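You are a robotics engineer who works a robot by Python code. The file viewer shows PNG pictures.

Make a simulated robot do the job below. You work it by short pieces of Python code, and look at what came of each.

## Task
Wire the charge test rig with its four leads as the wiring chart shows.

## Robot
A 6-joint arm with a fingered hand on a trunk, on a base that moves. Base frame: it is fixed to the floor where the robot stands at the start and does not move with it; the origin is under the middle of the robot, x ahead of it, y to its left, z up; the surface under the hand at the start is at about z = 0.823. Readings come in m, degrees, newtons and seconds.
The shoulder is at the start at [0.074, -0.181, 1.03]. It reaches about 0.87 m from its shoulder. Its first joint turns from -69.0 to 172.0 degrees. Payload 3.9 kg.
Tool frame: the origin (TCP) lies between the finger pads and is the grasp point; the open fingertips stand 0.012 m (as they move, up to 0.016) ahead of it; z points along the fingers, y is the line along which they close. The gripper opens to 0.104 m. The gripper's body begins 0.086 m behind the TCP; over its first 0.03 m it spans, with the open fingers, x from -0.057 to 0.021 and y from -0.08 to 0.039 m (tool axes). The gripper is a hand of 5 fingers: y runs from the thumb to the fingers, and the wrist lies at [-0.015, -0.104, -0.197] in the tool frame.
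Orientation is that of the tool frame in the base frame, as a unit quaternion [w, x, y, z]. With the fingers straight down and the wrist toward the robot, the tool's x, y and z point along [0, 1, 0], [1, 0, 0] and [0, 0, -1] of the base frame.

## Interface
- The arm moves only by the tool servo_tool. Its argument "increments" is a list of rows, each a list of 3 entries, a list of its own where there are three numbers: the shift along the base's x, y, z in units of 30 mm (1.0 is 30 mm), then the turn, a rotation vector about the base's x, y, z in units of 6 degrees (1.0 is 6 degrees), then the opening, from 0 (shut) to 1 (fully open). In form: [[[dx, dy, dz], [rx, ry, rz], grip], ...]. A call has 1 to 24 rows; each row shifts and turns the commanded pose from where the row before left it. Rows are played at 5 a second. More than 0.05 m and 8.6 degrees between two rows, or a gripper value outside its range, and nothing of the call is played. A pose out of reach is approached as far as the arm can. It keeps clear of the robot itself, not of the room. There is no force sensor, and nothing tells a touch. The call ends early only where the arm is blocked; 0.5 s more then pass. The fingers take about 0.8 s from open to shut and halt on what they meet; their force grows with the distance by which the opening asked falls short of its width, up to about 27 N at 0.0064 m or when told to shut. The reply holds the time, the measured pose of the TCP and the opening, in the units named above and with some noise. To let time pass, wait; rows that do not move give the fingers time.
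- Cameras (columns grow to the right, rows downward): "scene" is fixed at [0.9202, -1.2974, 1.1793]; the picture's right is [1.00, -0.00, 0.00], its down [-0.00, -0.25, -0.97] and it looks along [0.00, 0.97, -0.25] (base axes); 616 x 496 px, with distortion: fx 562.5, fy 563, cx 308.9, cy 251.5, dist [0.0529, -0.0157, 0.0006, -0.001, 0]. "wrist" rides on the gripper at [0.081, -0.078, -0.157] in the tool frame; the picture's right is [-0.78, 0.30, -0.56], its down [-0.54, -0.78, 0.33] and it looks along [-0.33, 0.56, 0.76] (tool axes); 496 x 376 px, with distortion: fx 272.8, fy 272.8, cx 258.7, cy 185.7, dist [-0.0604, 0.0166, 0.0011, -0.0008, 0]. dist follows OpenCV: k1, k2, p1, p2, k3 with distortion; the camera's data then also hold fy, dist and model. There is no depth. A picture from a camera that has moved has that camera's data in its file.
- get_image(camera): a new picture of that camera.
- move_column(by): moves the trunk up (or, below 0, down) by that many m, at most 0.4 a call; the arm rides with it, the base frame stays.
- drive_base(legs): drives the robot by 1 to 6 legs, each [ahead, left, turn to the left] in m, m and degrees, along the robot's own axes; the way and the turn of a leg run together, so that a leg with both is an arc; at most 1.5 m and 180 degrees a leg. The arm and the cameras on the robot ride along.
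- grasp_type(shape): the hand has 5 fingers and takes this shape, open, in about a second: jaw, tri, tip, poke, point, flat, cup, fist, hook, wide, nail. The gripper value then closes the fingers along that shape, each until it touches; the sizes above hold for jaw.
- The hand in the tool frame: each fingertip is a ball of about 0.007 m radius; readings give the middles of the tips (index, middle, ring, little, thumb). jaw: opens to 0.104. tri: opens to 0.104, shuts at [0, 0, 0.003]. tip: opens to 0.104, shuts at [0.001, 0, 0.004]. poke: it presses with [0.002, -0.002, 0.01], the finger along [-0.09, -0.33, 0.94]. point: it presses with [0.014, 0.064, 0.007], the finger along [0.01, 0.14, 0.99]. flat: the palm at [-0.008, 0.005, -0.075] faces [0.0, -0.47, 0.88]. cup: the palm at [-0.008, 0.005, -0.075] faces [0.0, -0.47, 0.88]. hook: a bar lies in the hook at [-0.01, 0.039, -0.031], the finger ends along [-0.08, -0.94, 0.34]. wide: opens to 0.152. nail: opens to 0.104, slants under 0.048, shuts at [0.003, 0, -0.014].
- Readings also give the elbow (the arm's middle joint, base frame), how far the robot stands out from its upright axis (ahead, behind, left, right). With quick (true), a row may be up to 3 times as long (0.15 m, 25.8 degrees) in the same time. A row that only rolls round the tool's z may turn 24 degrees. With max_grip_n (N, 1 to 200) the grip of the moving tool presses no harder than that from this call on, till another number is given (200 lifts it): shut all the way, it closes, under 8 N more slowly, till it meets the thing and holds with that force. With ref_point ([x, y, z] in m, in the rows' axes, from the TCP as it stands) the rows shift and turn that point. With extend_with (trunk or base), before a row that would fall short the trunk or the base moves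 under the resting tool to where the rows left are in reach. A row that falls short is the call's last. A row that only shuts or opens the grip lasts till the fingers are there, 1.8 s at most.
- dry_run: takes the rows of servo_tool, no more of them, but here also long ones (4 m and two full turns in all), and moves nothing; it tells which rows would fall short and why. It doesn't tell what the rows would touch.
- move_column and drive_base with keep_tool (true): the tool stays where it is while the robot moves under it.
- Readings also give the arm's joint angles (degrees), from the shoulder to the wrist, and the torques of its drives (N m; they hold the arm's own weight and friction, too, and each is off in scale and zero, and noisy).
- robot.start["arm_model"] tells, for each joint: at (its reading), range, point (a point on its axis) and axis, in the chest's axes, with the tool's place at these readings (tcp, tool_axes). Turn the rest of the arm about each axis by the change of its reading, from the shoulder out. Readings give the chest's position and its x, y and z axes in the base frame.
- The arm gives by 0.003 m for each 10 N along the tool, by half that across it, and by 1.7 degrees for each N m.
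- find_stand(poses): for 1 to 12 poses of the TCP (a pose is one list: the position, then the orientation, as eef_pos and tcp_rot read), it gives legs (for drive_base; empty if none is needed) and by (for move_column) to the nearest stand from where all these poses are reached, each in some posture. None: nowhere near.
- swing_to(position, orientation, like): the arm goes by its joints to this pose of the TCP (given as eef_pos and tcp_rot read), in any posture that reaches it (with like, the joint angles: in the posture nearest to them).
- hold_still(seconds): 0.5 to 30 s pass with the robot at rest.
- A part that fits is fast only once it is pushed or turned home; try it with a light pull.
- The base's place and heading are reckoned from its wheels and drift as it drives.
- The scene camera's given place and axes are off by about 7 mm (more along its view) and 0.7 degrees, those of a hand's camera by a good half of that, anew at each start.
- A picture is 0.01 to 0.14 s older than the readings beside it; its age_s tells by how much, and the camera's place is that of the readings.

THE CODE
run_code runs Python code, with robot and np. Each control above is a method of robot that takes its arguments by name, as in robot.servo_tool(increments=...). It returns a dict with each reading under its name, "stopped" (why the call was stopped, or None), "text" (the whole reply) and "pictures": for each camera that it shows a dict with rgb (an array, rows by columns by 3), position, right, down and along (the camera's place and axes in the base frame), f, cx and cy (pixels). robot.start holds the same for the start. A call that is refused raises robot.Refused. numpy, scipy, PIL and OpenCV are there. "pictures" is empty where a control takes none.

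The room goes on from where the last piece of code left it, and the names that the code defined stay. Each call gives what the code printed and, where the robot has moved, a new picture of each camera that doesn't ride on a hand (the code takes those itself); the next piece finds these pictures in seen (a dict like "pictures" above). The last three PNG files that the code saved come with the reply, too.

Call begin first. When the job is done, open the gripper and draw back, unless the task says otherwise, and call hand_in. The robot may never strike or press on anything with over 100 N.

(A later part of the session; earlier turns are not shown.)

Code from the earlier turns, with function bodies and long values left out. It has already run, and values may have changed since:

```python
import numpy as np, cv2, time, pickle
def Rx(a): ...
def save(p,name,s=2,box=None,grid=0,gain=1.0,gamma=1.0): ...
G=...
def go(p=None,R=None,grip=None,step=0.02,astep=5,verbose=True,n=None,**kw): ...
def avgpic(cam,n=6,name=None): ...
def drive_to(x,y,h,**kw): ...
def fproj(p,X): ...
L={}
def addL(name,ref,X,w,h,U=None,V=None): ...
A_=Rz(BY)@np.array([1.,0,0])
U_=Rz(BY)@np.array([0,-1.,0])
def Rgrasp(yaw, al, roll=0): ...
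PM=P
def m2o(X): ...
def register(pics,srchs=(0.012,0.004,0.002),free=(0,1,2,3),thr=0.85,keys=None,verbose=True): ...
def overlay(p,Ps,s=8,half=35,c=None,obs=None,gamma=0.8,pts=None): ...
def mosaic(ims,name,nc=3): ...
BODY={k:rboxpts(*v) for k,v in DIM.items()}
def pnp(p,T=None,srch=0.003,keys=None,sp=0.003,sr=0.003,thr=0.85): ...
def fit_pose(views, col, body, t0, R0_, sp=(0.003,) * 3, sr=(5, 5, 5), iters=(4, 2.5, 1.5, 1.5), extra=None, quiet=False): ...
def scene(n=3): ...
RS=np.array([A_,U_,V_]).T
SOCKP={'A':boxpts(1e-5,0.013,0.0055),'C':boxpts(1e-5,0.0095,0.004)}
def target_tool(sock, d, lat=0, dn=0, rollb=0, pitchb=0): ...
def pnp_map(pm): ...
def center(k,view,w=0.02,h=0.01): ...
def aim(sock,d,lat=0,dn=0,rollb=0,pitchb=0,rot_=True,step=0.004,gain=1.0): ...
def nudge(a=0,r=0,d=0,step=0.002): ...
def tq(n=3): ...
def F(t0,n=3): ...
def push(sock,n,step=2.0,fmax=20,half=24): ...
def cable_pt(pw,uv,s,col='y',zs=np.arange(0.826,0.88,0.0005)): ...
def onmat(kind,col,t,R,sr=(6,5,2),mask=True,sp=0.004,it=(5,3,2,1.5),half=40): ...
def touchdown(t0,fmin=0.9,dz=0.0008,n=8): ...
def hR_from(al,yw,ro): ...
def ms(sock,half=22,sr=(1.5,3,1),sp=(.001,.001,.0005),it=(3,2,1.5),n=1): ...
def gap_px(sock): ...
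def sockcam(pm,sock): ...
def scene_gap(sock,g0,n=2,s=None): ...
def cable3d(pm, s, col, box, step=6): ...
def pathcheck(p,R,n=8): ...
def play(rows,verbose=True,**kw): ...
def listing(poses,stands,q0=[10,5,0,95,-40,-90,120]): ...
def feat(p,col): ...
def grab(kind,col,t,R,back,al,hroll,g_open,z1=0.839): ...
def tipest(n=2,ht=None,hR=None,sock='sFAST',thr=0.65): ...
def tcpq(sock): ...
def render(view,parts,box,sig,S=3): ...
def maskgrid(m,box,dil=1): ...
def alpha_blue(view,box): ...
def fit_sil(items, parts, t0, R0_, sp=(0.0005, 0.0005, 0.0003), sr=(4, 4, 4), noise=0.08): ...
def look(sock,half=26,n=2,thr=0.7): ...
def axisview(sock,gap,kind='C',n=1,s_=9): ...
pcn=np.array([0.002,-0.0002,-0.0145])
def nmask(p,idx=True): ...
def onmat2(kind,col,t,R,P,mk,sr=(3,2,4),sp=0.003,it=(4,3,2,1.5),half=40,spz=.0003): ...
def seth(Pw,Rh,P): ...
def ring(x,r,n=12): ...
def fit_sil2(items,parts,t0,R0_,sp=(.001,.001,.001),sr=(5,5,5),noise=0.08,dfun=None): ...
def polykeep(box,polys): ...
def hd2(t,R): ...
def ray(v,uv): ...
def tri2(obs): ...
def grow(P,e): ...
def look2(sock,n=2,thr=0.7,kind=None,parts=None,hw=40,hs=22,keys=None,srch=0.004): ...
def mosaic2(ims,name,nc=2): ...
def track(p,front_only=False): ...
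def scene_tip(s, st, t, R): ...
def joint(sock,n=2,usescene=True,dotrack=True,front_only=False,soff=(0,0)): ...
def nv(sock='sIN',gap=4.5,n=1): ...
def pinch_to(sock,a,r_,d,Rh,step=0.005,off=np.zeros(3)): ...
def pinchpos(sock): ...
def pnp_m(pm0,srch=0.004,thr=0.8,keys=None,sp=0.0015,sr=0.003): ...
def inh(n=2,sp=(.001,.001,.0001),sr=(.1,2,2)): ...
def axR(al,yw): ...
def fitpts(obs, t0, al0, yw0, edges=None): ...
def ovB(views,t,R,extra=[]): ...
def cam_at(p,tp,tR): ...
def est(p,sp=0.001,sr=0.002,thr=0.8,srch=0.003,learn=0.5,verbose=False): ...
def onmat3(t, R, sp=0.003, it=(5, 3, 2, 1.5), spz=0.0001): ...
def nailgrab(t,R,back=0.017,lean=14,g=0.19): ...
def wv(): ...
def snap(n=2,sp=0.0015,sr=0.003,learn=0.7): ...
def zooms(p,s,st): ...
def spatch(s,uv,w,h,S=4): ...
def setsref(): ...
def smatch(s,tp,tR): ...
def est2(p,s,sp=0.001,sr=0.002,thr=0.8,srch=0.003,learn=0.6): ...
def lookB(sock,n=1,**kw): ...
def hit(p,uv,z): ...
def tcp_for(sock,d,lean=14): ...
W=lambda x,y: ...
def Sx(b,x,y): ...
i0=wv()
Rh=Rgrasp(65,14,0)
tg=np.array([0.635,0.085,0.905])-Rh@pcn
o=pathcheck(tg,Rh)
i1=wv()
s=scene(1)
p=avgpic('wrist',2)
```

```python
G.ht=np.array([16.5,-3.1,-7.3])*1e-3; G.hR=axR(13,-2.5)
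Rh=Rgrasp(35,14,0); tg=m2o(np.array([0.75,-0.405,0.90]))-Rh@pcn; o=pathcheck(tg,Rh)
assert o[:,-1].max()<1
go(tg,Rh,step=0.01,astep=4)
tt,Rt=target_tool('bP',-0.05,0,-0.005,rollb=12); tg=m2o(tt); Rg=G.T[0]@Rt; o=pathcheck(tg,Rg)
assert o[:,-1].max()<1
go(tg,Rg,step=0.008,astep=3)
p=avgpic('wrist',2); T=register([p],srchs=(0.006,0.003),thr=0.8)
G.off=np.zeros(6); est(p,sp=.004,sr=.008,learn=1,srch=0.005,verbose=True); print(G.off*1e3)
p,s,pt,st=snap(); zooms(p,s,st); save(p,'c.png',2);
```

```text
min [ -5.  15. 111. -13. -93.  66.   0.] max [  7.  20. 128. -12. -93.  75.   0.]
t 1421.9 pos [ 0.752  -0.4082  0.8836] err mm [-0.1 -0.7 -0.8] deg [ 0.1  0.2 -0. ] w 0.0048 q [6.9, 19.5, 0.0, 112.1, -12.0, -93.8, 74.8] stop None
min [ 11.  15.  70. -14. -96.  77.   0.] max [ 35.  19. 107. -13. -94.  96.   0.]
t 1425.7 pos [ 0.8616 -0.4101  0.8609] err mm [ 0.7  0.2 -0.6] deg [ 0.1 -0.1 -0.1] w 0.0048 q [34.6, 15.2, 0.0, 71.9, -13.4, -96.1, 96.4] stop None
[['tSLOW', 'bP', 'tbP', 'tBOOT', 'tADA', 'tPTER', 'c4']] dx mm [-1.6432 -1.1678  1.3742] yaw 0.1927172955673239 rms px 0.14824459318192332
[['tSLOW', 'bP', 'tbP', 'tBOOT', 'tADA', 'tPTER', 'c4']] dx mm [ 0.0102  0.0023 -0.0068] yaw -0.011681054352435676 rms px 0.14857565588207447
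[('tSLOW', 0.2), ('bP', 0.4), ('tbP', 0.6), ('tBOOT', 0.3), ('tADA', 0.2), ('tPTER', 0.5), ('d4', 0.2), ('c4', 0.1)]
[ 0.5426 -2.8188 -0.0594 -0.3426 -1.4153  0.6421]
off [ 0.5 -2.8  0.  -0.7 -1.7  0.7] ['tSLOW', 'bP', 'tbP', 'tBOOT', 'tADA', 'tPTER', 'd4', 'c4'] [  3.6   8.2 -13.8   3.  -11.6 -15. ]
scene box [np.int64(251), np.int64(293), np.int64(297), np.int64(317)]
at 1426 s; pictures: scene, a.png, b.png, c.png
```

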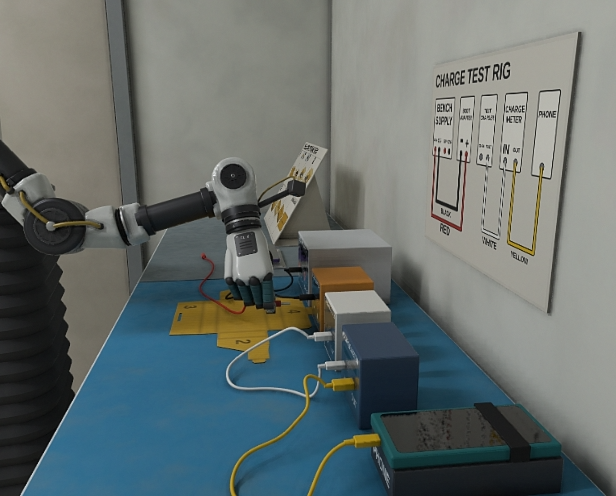

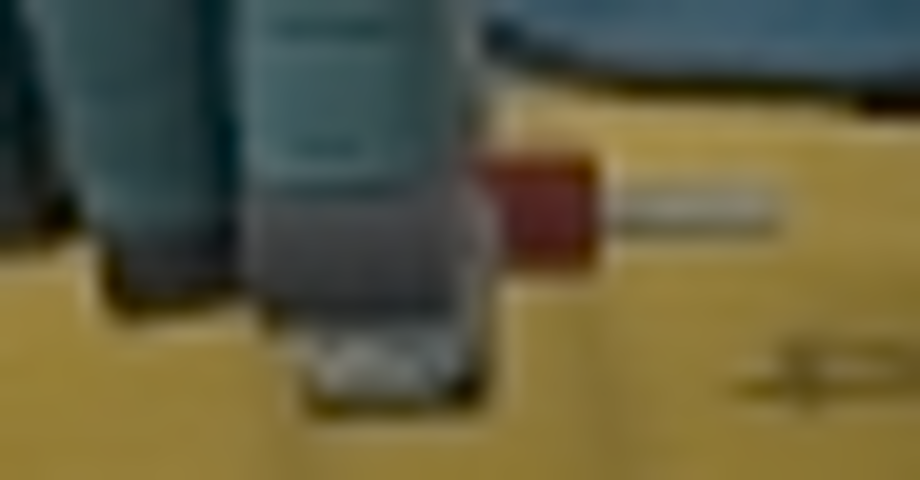

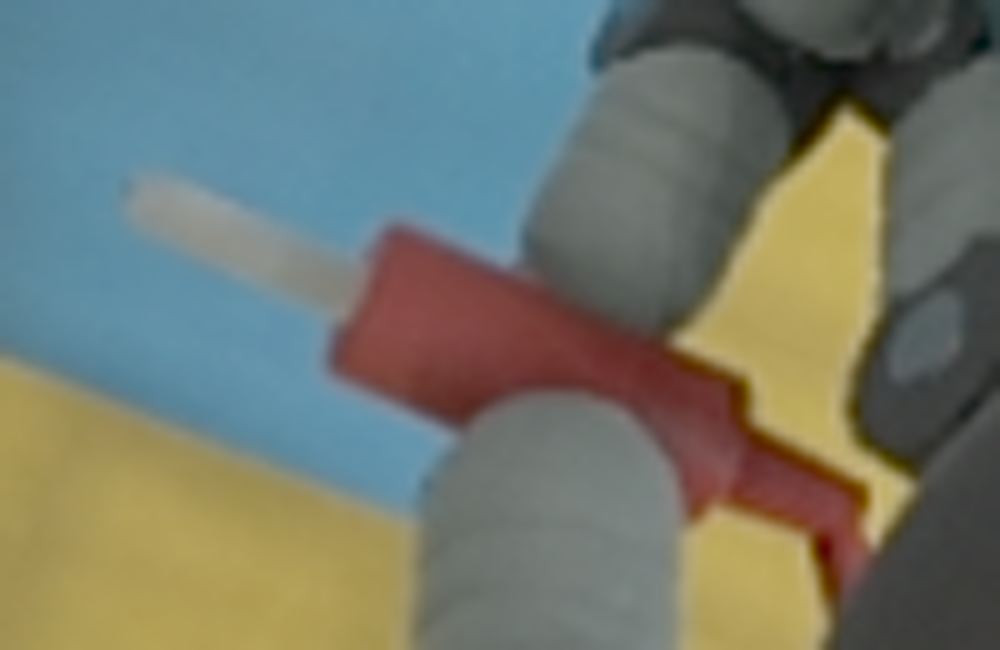

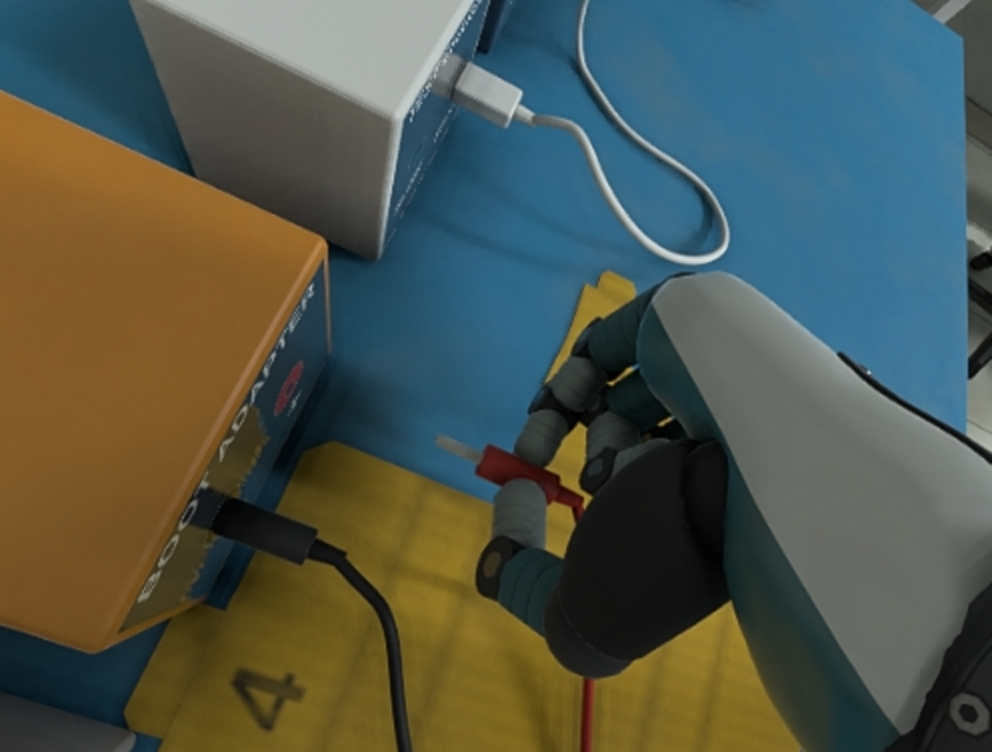

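```python
b=(251,293)
obs=[(pt,0.016,W(123,190),0.4,False),(pt,0.0,W(362,295),0.4,False),(pt,-0.036,W(856,512),0.8,False),
     (st,0.016,Sx(b,785,208),(0.4,0.2),True),(st,0.0,Sx(b,603,213),(0.4,0.2),True)]
t,R=fitpts(obs,G.ht,13,-2.5); print(t*1e3,np.degrees(np.arctan2(R[2,0],R[0,0])),np.degrees(np.arcsin(R[1,0])))
G.ht,G.hR=t,R; setsref()
ims=lookB('bP',n=2,thr=0.75); mosaic2(ims,'c.png')
```

```text
res [ 0.9  0.3 -1.  -0.4 -0.1 -0.1  0.3  0.1 -0.8 -0.3  0.5  0.3]
[17.8313 -3.1142 -7.4926] 13.89132875874485 -0.882601091510309
tip [-46.79   2.29  -3.79] axis [1.5 1.1] off [ 0.5 -2.8 -0.  -0.6 -1.7  0.8] 1.0 [0.  0.1] ['sSLOW', 'tSLOW', 'bP', 'tbP', 'tBOOT', 'tADA', 'tPTER', 'd4', 'c4'] [  3.6   8.2 -13.8   3.  -11.6 -15. ]
at 1426 s; pictures: c.png
```

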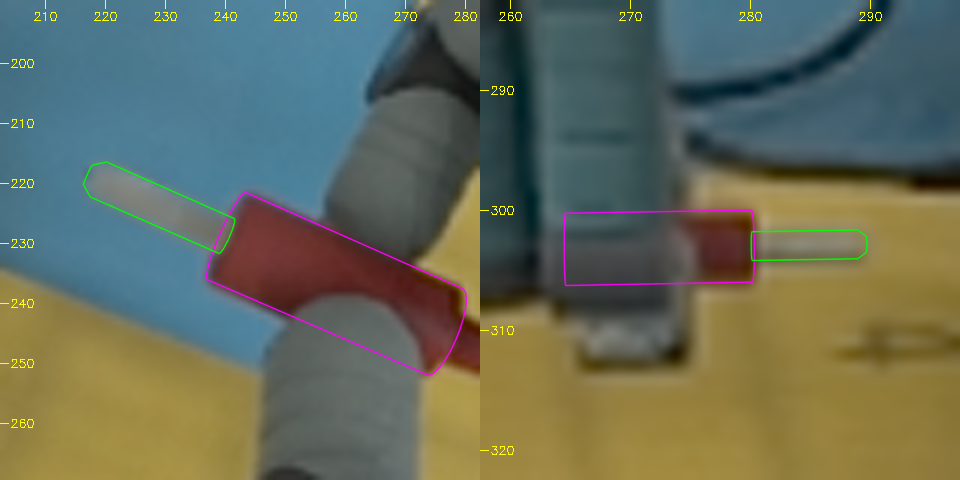

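```python
go(grip=0,max_grip_n=19,n=2,verbose=False)
aim('bP',-0.018,0,0,rollb=12,rot_=True,step=0.005)
ims=lookB('bP',n=2,thr=0.72); zooms(G.st['p'],G.st['s'],G.st['st']); mosaic2(ims+[save(G.st['p'],None,1)],'c.png',3)
```

```text
tip [-19.03   1.29  -1.65] axis [ 0. -0.] off [-0.3 -4.2  1.6 -1.  -2.1  0.1] 0.93 [1.3 0.2] ['c4'] [  3.6   8.2 -13.8   3.  -11.6 -15. ]
scene box [np.int64(268), np.int64(293), np.int64(314), np.int64(317)]
at 1428 s; pictures: scene, a.png, b.png, c.png
```

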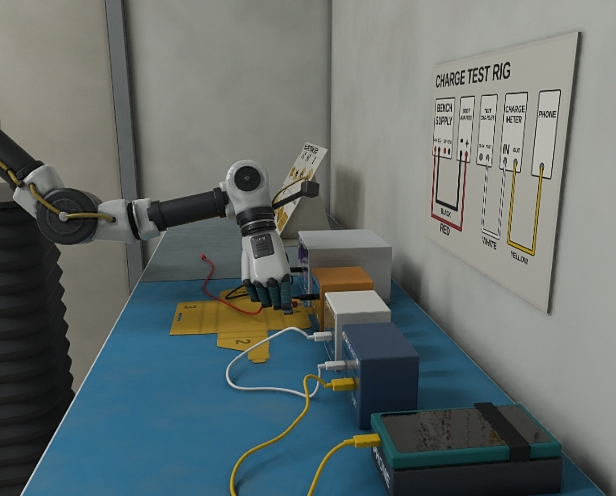

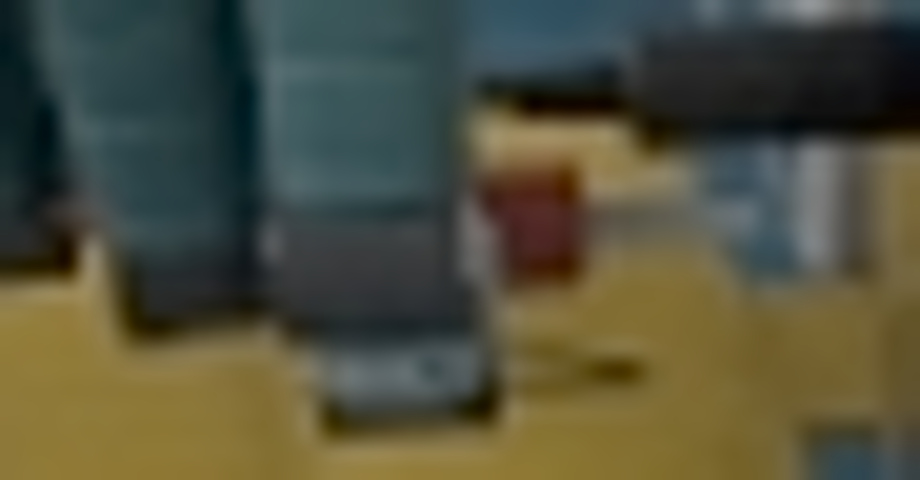

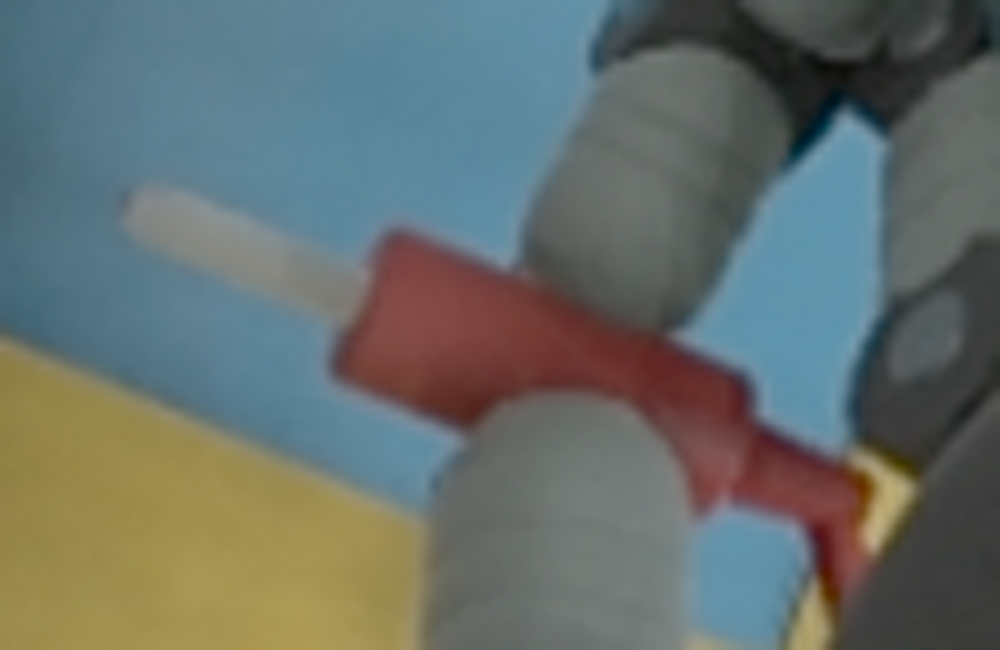

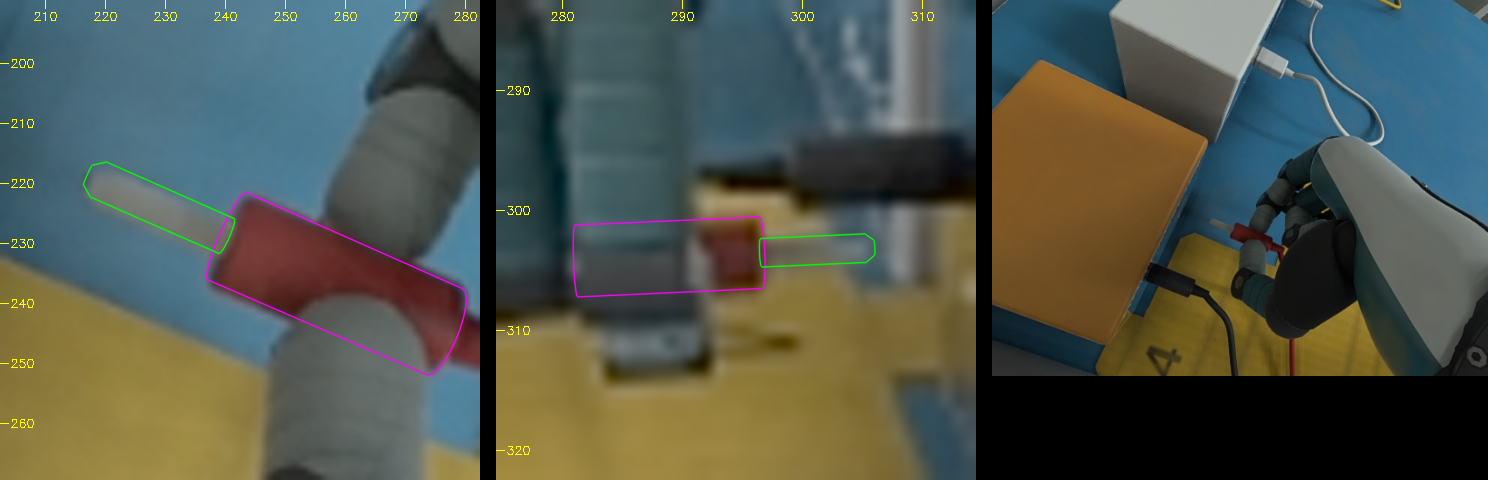

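```python
pt1,st1=G.st['pt'],G.st['st']; b=(268,293)
obs=[(pt1,0.016,W(119,203),0.4,False),(pt1,0.0,W(364,299),0.4,False),(pt1,-0.036,W(862,508),0.8,False),
     (st1,0.0,Sx(b,585,223),(0.4,0.2),True),(st1,0.011,Sx(b,708,220),(1.5,0.3),True)]
t,R=fitpts(obs,G.ht,13,-2.5); print(t*1e3,np.degrees(np.arctan2(R[2,0],R[0,0])),np.degrees(np.arcsin(R[1,0])))
ims=[]
pm0,ob0,x0=pnp(p,thr=0.75); print([o[0] for o in ob0])
for pm_ in (pm0,G.st['pm']):
    tb,Rb,o=fit_pose([(pm_,None)],'k',BODY['B'],L['bM']['X'].copy(),RS.copy(),sp=(.003,.003,.00005),sr=(.1,.3,1.5),quiet=True)
    print('black plug seen off by',np.round(RS.T@(tb-0.013*Rb[:,0]-L['bM']['X']+0.013*A_)*1e3,2),np.round(np.degrees(RS.T@Rb[:,0])[1:],1))
    ims.append(overlay(pm_,[BODY['B']@RS.T+L['bM']['X']],7,36,c=fproj(pm_,(L['bM']['X']-A_*0.014)[None])[0],gamma=0.55))
s_=G.st['s']; ims.append(overlay(s_,[BODY['B']@RS.T+L['bM']['X'],SOCKP['B']@RS.T+L['bP']['X']],14,18,c=fproj(s_,(L['bM']['X']-A_*0.014)[None])[0]+[0,4],gamma=0.6))
mosaic(ims,'c.png')
print(L['c4'].keys(),{k:(v if not hasattr(v,'shape') or v.size<5 else v.shape) for k,v in L['c4'].items()})
```

```text
res [ 1.2  0.  -1.5  0.1  0.3 -0.3 -0.4 -0.1  0.1 -0.1  0.3  0.2]
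[17.6371 -3.4108 -7.3996] 15.718287372963575 -1.6463931191871142
['sSLOW', 'tSLOW', 'bP', 'tbP', 'tBOOT', 'tADA', 'tPTER', 'c4']
black plug seen off by [ 0.45  0.02 -0.06] [-0.6  0.2]
black plug seen off by [0.   0.04 0.01] [-1.4 -0. ]
dict_keys(['ref', 'uv', 'X', 'w', 'h', 'U', 'V']) {'ref': 'b9', 'uv': array([198.0825, 209.9141]), 'X': array([ 0.9231, -0.3903,  0.8253]), 'w': 0.018000000000000002, 'h': 0.018000000000000002, 'U': array([ 0.1262, -0.992 ,  0.    ]), 'V': array([-0.992 , -0.1262, -0.    ])}
at 1428 s; pictures: c.png
```

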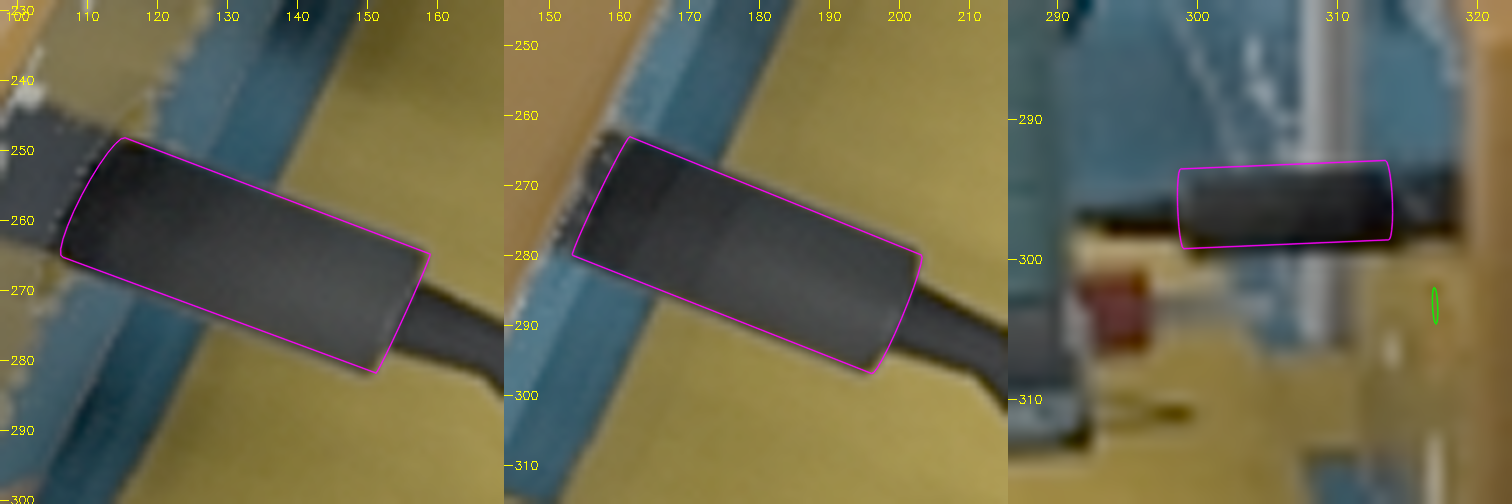

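```python
G.ht,G.hR=t,R; setsref()
PM['r1']=G.st['pm']; G.pics['r1']=G.st['pm']
addL('kp','r1',L['bM']['X']-A_*0.025,0.016,0.014,U=U_,V=-A_)
ims=lookB('bP',n=1,thr=0.72)
aim('bP',-0.009,0,0.0005,rollb=12,rot_=True,step=0.003); ims=lookB('bP',n=2,thr=0.72); t1=tq(4)
aim('bP',-0.003,0,0.0005,rot_=False,step=0.003)
ims=lookB('bP',n=2,thr=0.72); print(F(t1)); zooms(G.st['p'],G.st['s'],G.st['st']); mosaic2(ims+[save(G.st['p'],None,1)],'c.png',3)
```

```text
tip [-19.2    0.66  -1.11] axis [-1.1  1.6] off [-0.3 -4.2  1.6 -1.  -1.9  0.3] 1.0 [-0.   0.1] ['c4', 'kp'] [  3.6   8.2 -13.8   3.  -11.6 -15. ]
tip [-8.85 -1.13  1.04] axis [0.1 0.2] off [-0.3 -3.1  1.2 -2.6  0.8 -1.2] 0.95 [-0.7 -0.1] ['c4', 'kp'] [  3.6   8.2 -13.8   3.  -11.6 -15. ]
tip [-4.28  0.84  0.56] axis [0.1 0.2] off [-1.5 -4.   1.1 -4.4  1.7 -1.9] 0.96 [-1.  -0.3] ['c4', 'kp'] [  3.6   8.2 -13.8   3.  -11.6 -15. ]
[0.  0.3 0.2]
scene box [np.int64(277), np.int64(294), np.int64(323), np.int64(318)]
at 1433 s; pictures: scene, a.png, b.png, c.png
```

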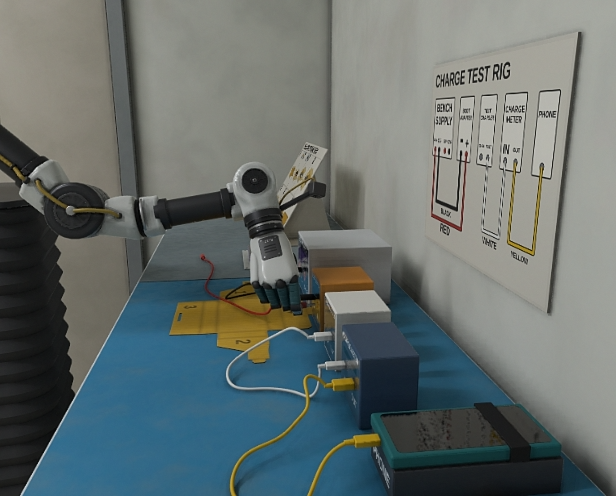

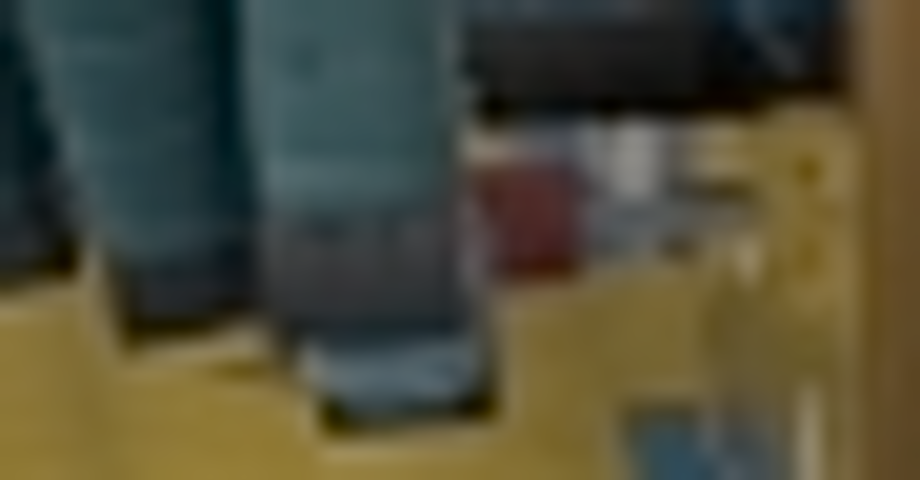

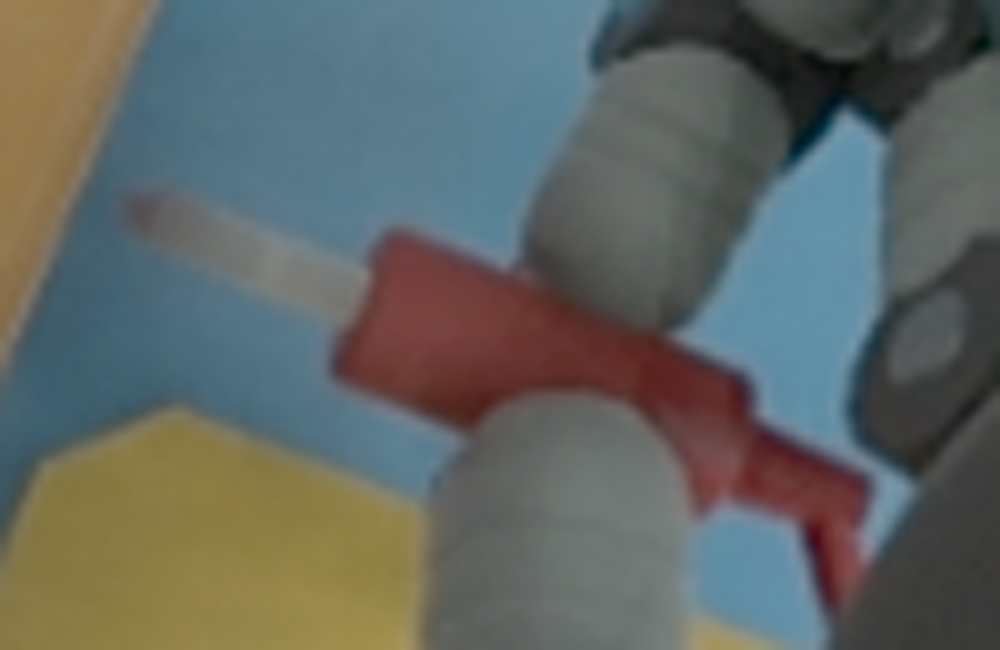

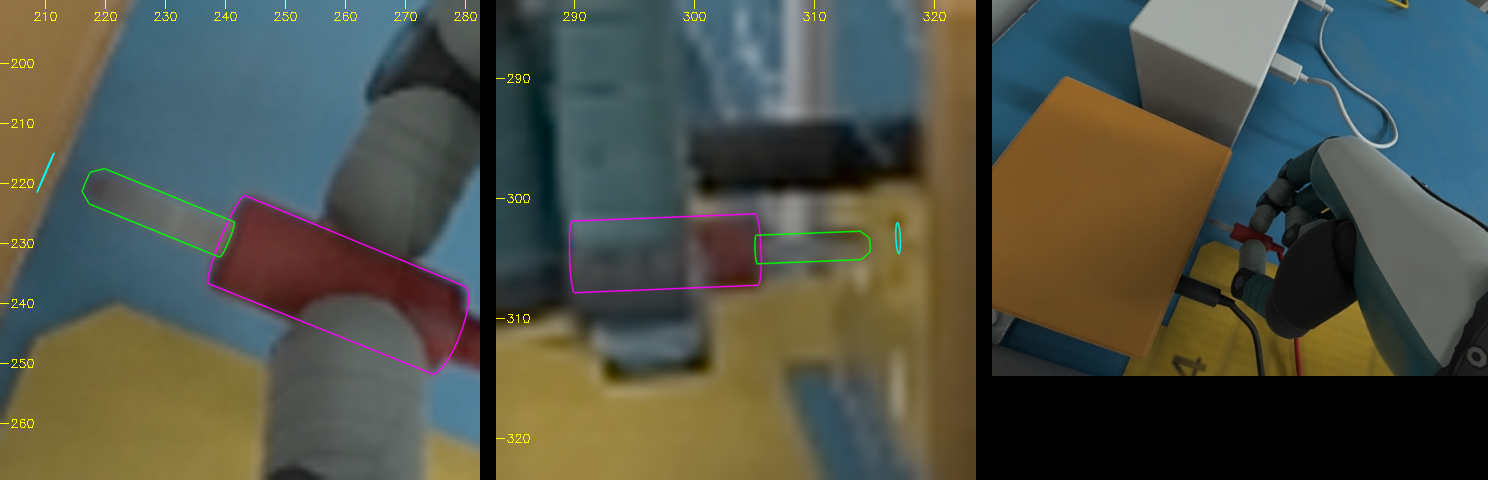

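```python
nudge(2.2,-0.6,0.0); ims=lookB('bP',n=1,thr=0.7); print(F(t1))
for i in range(5):
    e=G.st['e']*1e3
    nudge(1.2,-0.4*np.clip(e[1],-1,1),-0.4*np.clip(e[2]-0.6,-1,1)); f=F(t1); print(f)
    ims=lookB('bP',n=1,thr=0.7)
    if f[0]<-2.2 or G.st['e'][0]>0.003: break
zooms(G.st['p'],G.st['s'],G.st['st']); mosaic2(ims,'c.png')
```

```text
tip [-1.96  0.72  1.26] axis [0.  0.1] off [-1.3 -4.6  0.4 -4.  -0.7 -0.3] 0.93 [-0.8 -0.6] ['c4', 'kp'] [  3.6   8.2 -13.8   3.  -11.6 -15. ]
[0.2 0.4 0.3]
[0.  0.3 0.4]
tip [-0.27  0.1   0.67] axis [0.  0.1] off [-0.9 -4.2  0.7 -4.1 -0.8 -0.3] 0.96 [-0.2 -0.2] ['c4', 'kp'] [  4.2   8.4 -12.6   3.8 -12.1 -14.8]
[-0.  -0.1  0.3]
tip [ 1.31 -0.29  0.73] axis [-0. -0.] off [-0.5 -3.8  0.5 -2.7 -2.2  0.9] 0.95 [ 0.  -0.1] ['c4', 'kp'] [  4.2   8.4 -12.6   3.8 -12.1 -14.8]
[0.1 0.1 0.4]
tip [ 2.82 -0.5   0.99] axis [-0.  0.] off [-0.2 -3.4  0.2 -2.5 -1.6  0.6] 0.95 [0.1 0.1] ['c4', 'kp'] [  4.2   8.4 -12.6   3.4 -12.2 -15.3]
[-1.1  0.2  0.4]
tip [ 3.86  0.27 -0.02] axis [0. 0.] off [-0.3 -4.   1.1 -3.3 -1.7  0. ] 0.92 [0.5 0.1] ['c4', 'kp'] [  4.2   8.4 -12.6   3.4 -12.2 -15.3]
scene box [np.int64(281), np.int64(294), np.int64(327), np.int64(318)]
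at 1444 s; pictures: scene, a.png, b.png, c.png
```

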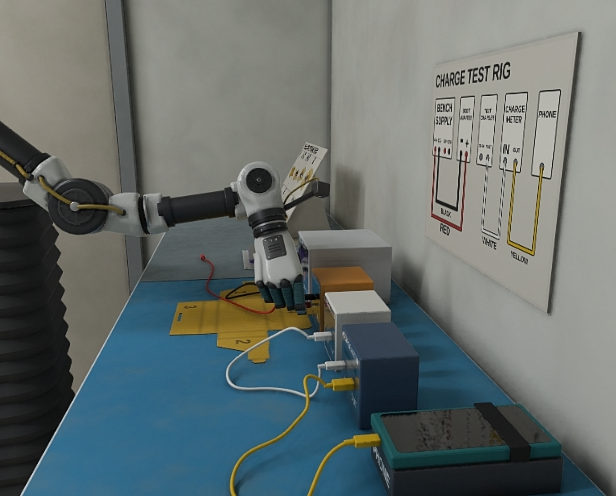

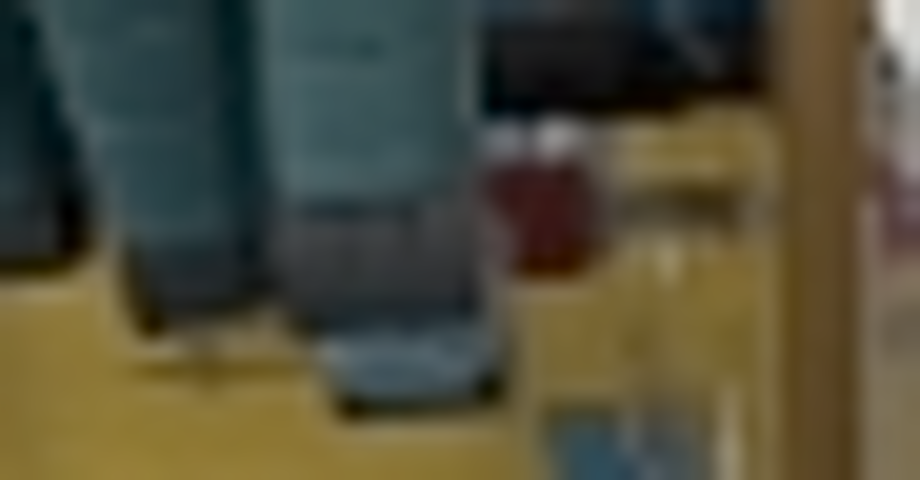

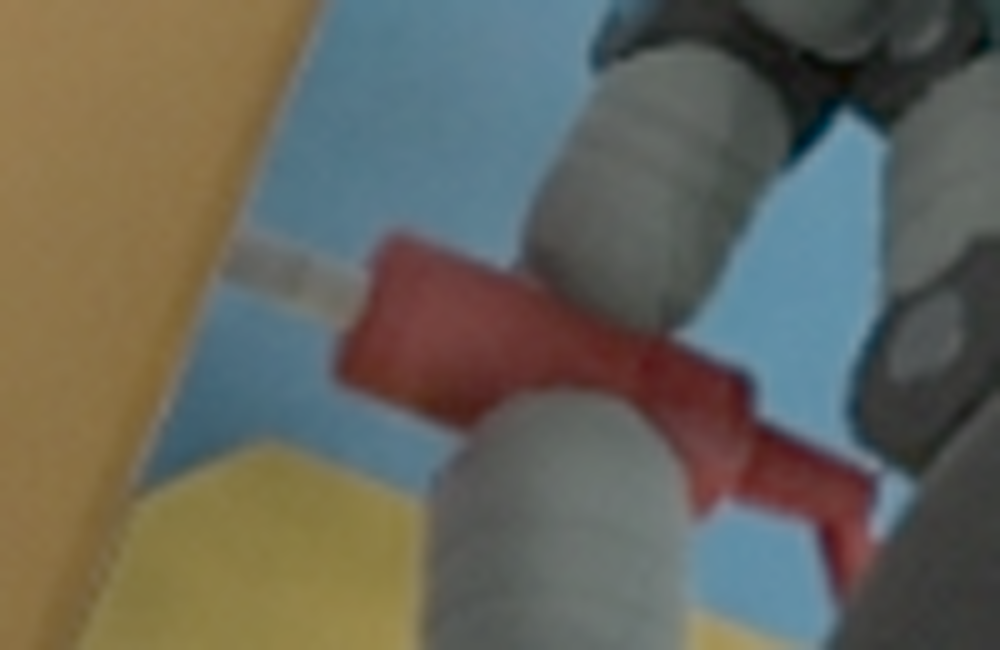

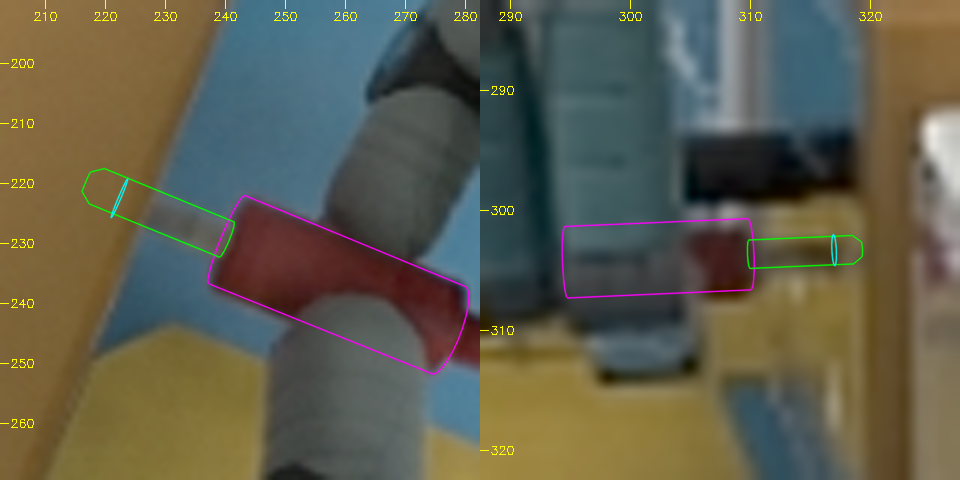

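```python
nudge(1.5,0,0.3); print(F(t1)); go(grip=0,max_grip_n=25,n=2,verbose=False)
for i in range(9):
    nudge(1.5,0.3*np.clip(f[1],-1,1)*(abs(f[1])>0.8),0.25*np.clip(f[2],-1,1)*(abs(f[2])>0.8)); f=F(t1); print(f)
    if f[0]<-4: G.off[:3]-=A_*0.0005
    ims=lookB('bP',n=1,thr=0.7,learn=0.7)
    if f[0]<-12.5: break
zooms(G.st['p'],G.st['s'],G.st['st']); mosaic2(ims,'c.png')
```

```text
[-2.2 -0.4  0.3]
[-2.2 -0.7  0.6]
tip [ 6.27 -0.07 -0.17] axis [0. 0.] off [-1.  -3.7  1.5 -3.3 -1.9 -0. ] 0.92 [0.7 0.2] ['c4'] [  4.2   7.1 -13.4   2.4 -10.9 -15.5]
[-2.3 -1.3  0.6]
tip [ 8.03  0.17 -0.2 ] axis [0. 0.] off [-0.7 -3.9  1.6 -3.3 -2.  -0.2] 0.9 [0.5 0.1] ['c4'] [  4.2   7.1 -13.4   2.4 -10.9 -15.5]
[-2.7 -0.5  0.7]
tip [ 9.11 -0.21 -0.05] axis [0. 0.] off [-1.1 -3.9  1.4 -3.3 -2.  -0.2] 0.88 [ 0.2 -0. ] [] [  4.2   7.1 -13.4   2.4 -10.9 -15.5]
[-4.7 -1.4  0.2]
tip [10.42 -0.11  0.12] axis [0. 0.] off [-1.3 -4.   1.3 -3.2 -1.9 -0.1] 0.85 [-0.1 -0. ] [] [  4.2   7.1 -13.4   2.4 -10.9 -15.5]
[-6.3 -0.9 -0.6]
tip [11.05 -0.3   0.58] axis [0. 0.] off [-2.1 -4.2  0.8 -3.2 -2.  -0.2] 0.84 [ 0.1 -0.1] [] [  4.2   7.1 -13.4   2.4 -10.9 -15.5]
[-7.  -0.8 -0.6]
tip [11.43 -0.62  0.64] axis [0. 0.] off [-3.2 -4.3  0.7 -3.2 -2.  -0.3] 0.84 [ 0.3 -0. ] [] [  4.2   7.1 -13.4   2.4 -10.9 -15.5]
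[-9.  -1.1 -1. ]
tip [12.35 -0.58  0.78] axis [0. 0.] off [-3.8 -4.4  0.6 -3.1 -2.  -0.3] 0.83 [ 0.1 -0. ] [] [  4.2   7.1 -13.4   1.6 -11.4 -15.5]
[-10.5  -0.4  -1.2]
tip [12.92 -0.88  0.7 ] axis [0. 0.] off [-4.7 -4.6  0.4 -3.1 -2.  -0.3] 0.84 [ 0.2 -0. ] [] [  4.2   7.1 -13.4   3.2 -11.2 -15.7]
[-8.4  0.  -0.5]
tip [16.25 -0.55  0.5 ] axis [0. 0.] off [-2.9 -4.7  0.4 -3.1 -1.9 -0.1] 0.81 [-0.8 -0. ] [] [  4.2   7.1 -13.4   3.2 -11.2 -15.7]
scene box [np.int64(289), np.int64(293), np.int64(335), np.int64(317)]
at 1465 s; pictures: scene, a.png, b.png, c.png
```

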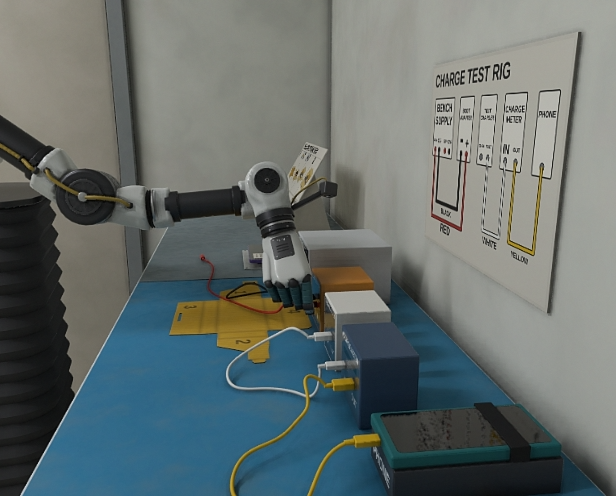

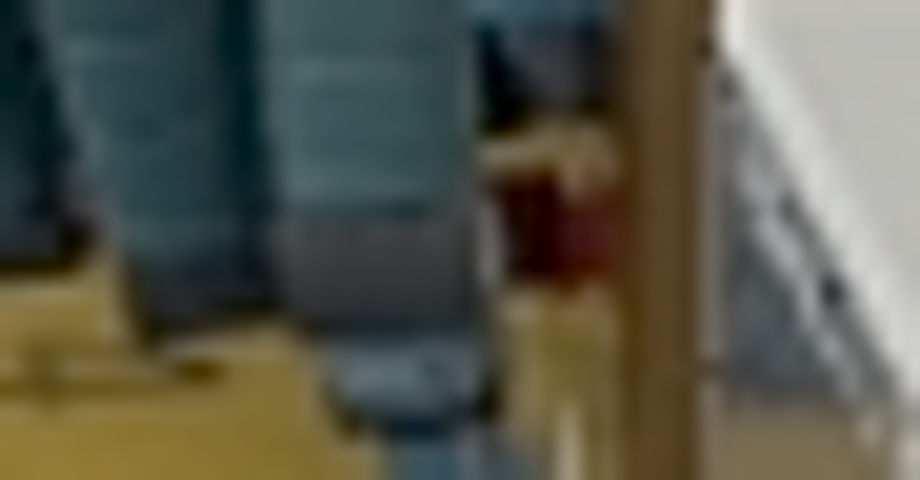

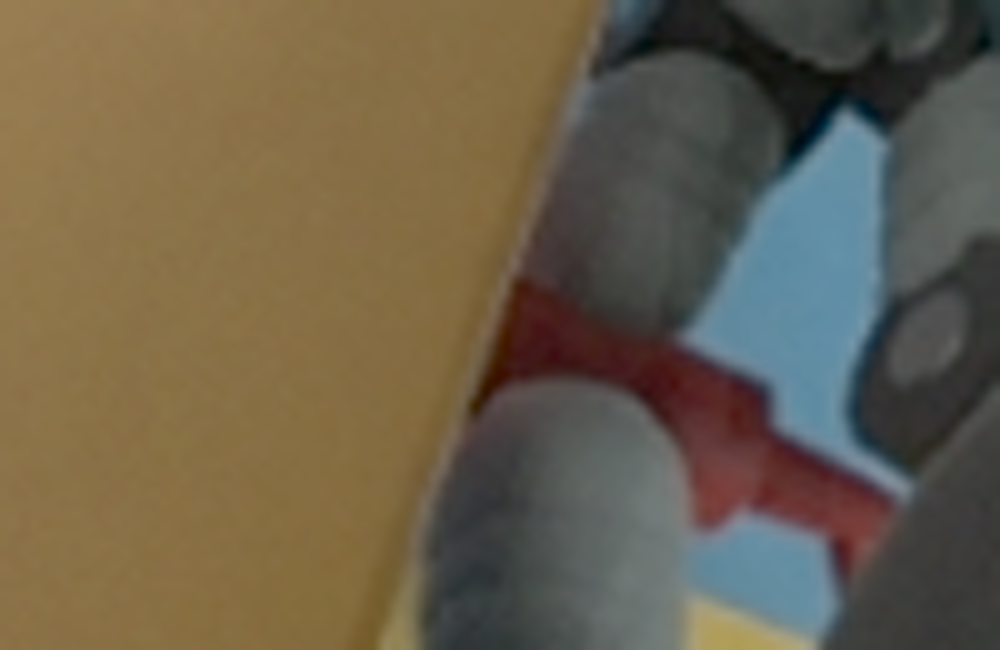

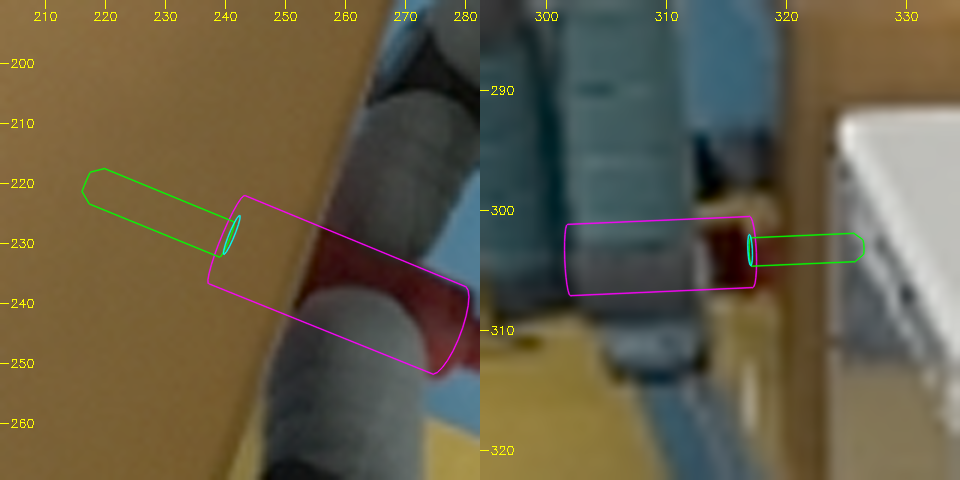

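```python
for i in range(5):
    nudge(1.4,0,0); f=F(t1); print(f); G.off[:3]-=A_*0.0008; ims=lookB('bP',n=1,thr=0.7,learn=0.8)
    if f[0]<-15: break
for i in range(10):
    nudge(-1.5,0.,0.); f=F(t1); print(f); G.off[:3]+=A_*0.001
    if i>=3: ims=lookB('bP',n=1,thr=0.7,learn=0.8)
    if f[0]>2.0: break
zooms(G.st['p'],G.st['s'],G.st['st']); mosaic2(ims,'c.png')
```

```text
[-9.1 -1.  -0.6]
tip [16.93 -0.52  0.54] axis [0. 0.] off [-3.6 -4.8  0.3 -3.1 -1.9 -0. ] 0.81 [-0.3 -0. ] [] [  4.2   7.1 -13.4   3.2 -11.2 -15.7]
[-12.   -0.9  -1.2]
tip [17.22 -0.55  0.57] axis [0. 0.] off [-4.7 -4.9  0.3 -3.1 -1.9 -0.1] 0.81 [ 0.1 -0. ] [] [  4.2   7.1 -13.4   3.2 -11.2 -15.7]
[-13.8  -0.8  -1.9]
tip [17.43 -0.6   0.6 ] axis [0. 0.] off [-5.9 -5.   0.3 -3.1 -2.  -0.2] 0.83 [ 0.2 -0. ] [] [  4.2   7.1 -13.4   3.2 -11.2 -15.7]
[-16.2  -1.7  -2.3]
tip [17.97 -0.59  0.64] axis [0. 0.] off [-6.7 -5.1  0.2 -3.1 -2.  -0.2] 0.81 [ 0.1 -0. ] [] [  4.2   7.1 -13.4   2.  -11.1 -15.6]
[-14.3  -1.   -2. ]
[-10.6   0.2  -0.8]
[-8.5 -0.5 -0.3]
[-6.2 -0.   0. ]
tip [16.76 -0.5   0.61] axis [0. 0.] off [-2.  -4.6  0.3 -3.1 -1.9 -0. ] 0.81 [-0.4  0. ] [] [  4.2   7.1 -13.4   3.6 -11.1 -15.5]
[-3.5  0.4  0.8]
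tip [16.33 -0.51  0.54] axis [0. 0.] off [-0.9 -4.5  0.3 -3.1 -1.9 -0. ] 0.82 [-0.1  0. ] [] [  4.2   7.1 -13.4   3.6 -11.1 -15.5]
[1.2 1.6 2.6]
tip [15.79 -0.51  0.56] axis [0. 0.] off [ 0.  -4.3  0.3 -3.1 -1.9 -0. ] 0.78 [] [] [  4.1   8.2 -11.8   4.6 -11.6 -15. ]
[4.3 2.7 2. ]
tip [15.29 -0.51  0.56] axis [0. 0.] off [ 1.  -4.2  0.3 -3.1 -1.9 -0. ] 0.77 [] [] [  4.1   8.2 -11.8   4.6 -11.6 -15. ]
scene box [np.int64(288), np.int64(293), np.int64(334), np.int64(317)]
at 1487 s; pictures: scene, a.png, b.png, c.png
```

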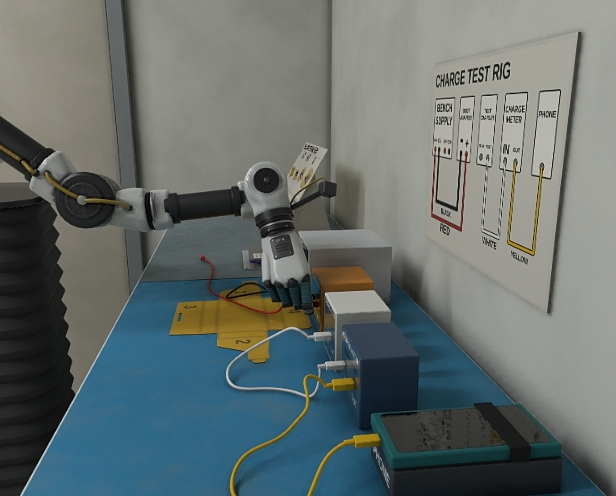

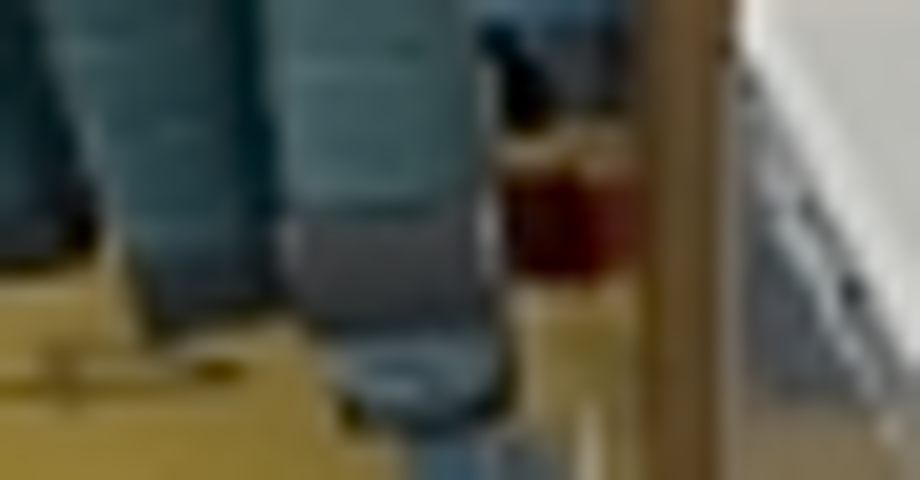

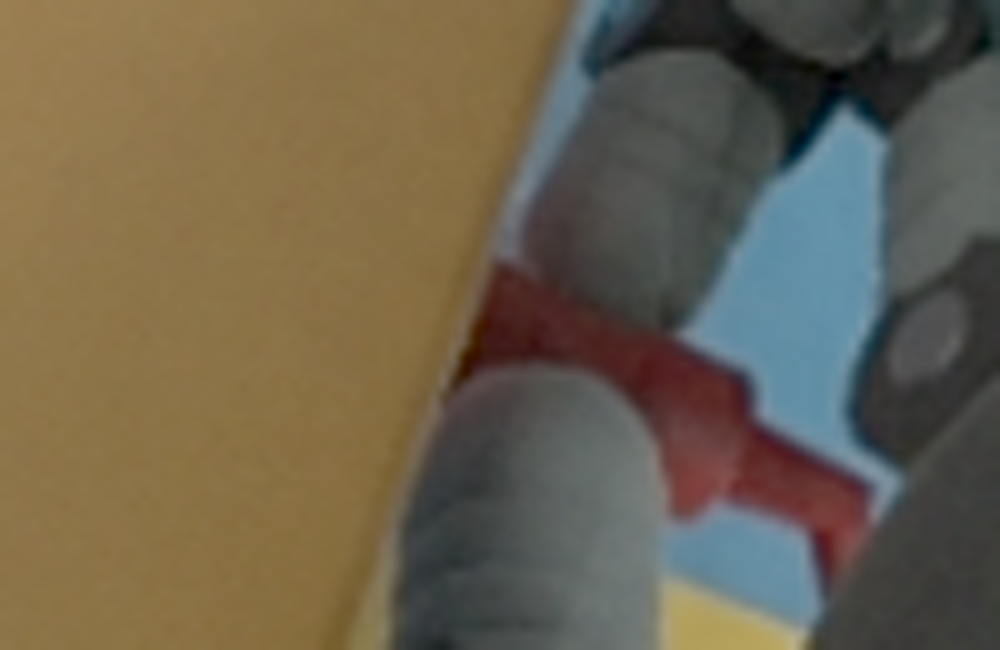

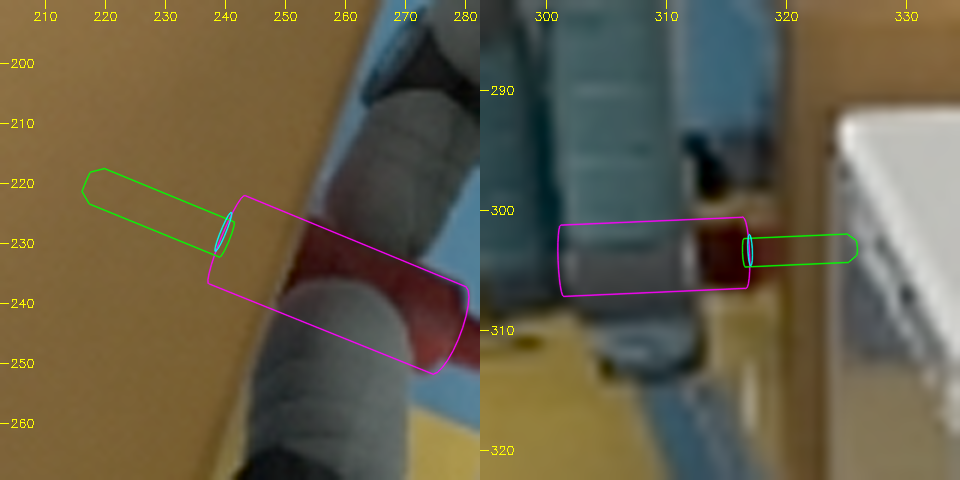

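```python
for i in range(7):
    nudge(2,0.1,0.1); f=F(t1); print(f); G.off[:3]-=A_*0.0014
    if f[0]<-12: break
for i in range(7):
    nudge(-2,0,0); f=F(t1); print(f); G.off[:3]+=A_*0.0014
    if f[0]>-3.5: break
go(grip=0.19,n=5,verbose=False); print(F(t1))
up=-G.T[0]@RS@Rx(12)@np.array([0,0,1.])
go(G.cp+up*0.025-G.T[0]@A_*0.003,step=0.005,verbose=False)
go(G.cp+[0,0,0.02]-G.T[0]@A_*0.045,step=0.012,verbose=False)
p=avgpic('wrist',3); s=scene(3)
save(p,'a.png',2); save(s,'b.png',16,[275,280,335,315],gamma=.7)
tp,tR,ob=est(p,sp=.003,sr=.005,learn=1,srch=0.004,thr=0.75,verbose=True); pm=cam_at(p,tp,tR); ims=[]
for k in ('bP','bM'):
    ims.append(overlay(pm,[BODY['B']@RS.T+L[k]['X']],8,32,c=fproj(pm,(L[k]['X']-A_*0.012)[None])[0],gamma=0.5))
mosaic2(ims,'c.png',2)
```

```text
[-0.3  2.5  0.4]
[-3.4  1.7 -0.4]
[-7.9  0.6 -0.5]
[-12.1  -0.7  -2.5]
[-6.7  0.8 -0.3]
[-2.1  2.1 -0.2]
[0.5 1.  1.1]
[('tSLOW', 0.5), ('tTEST', 3.7), ('tGER', 0.5), ('tPTER', 1.0), ('d4', 0.4), ('c4', 0.4), ('kp', 0.6)]
at 1505 s; pictures: scene, a.png, b.png, c.png
```

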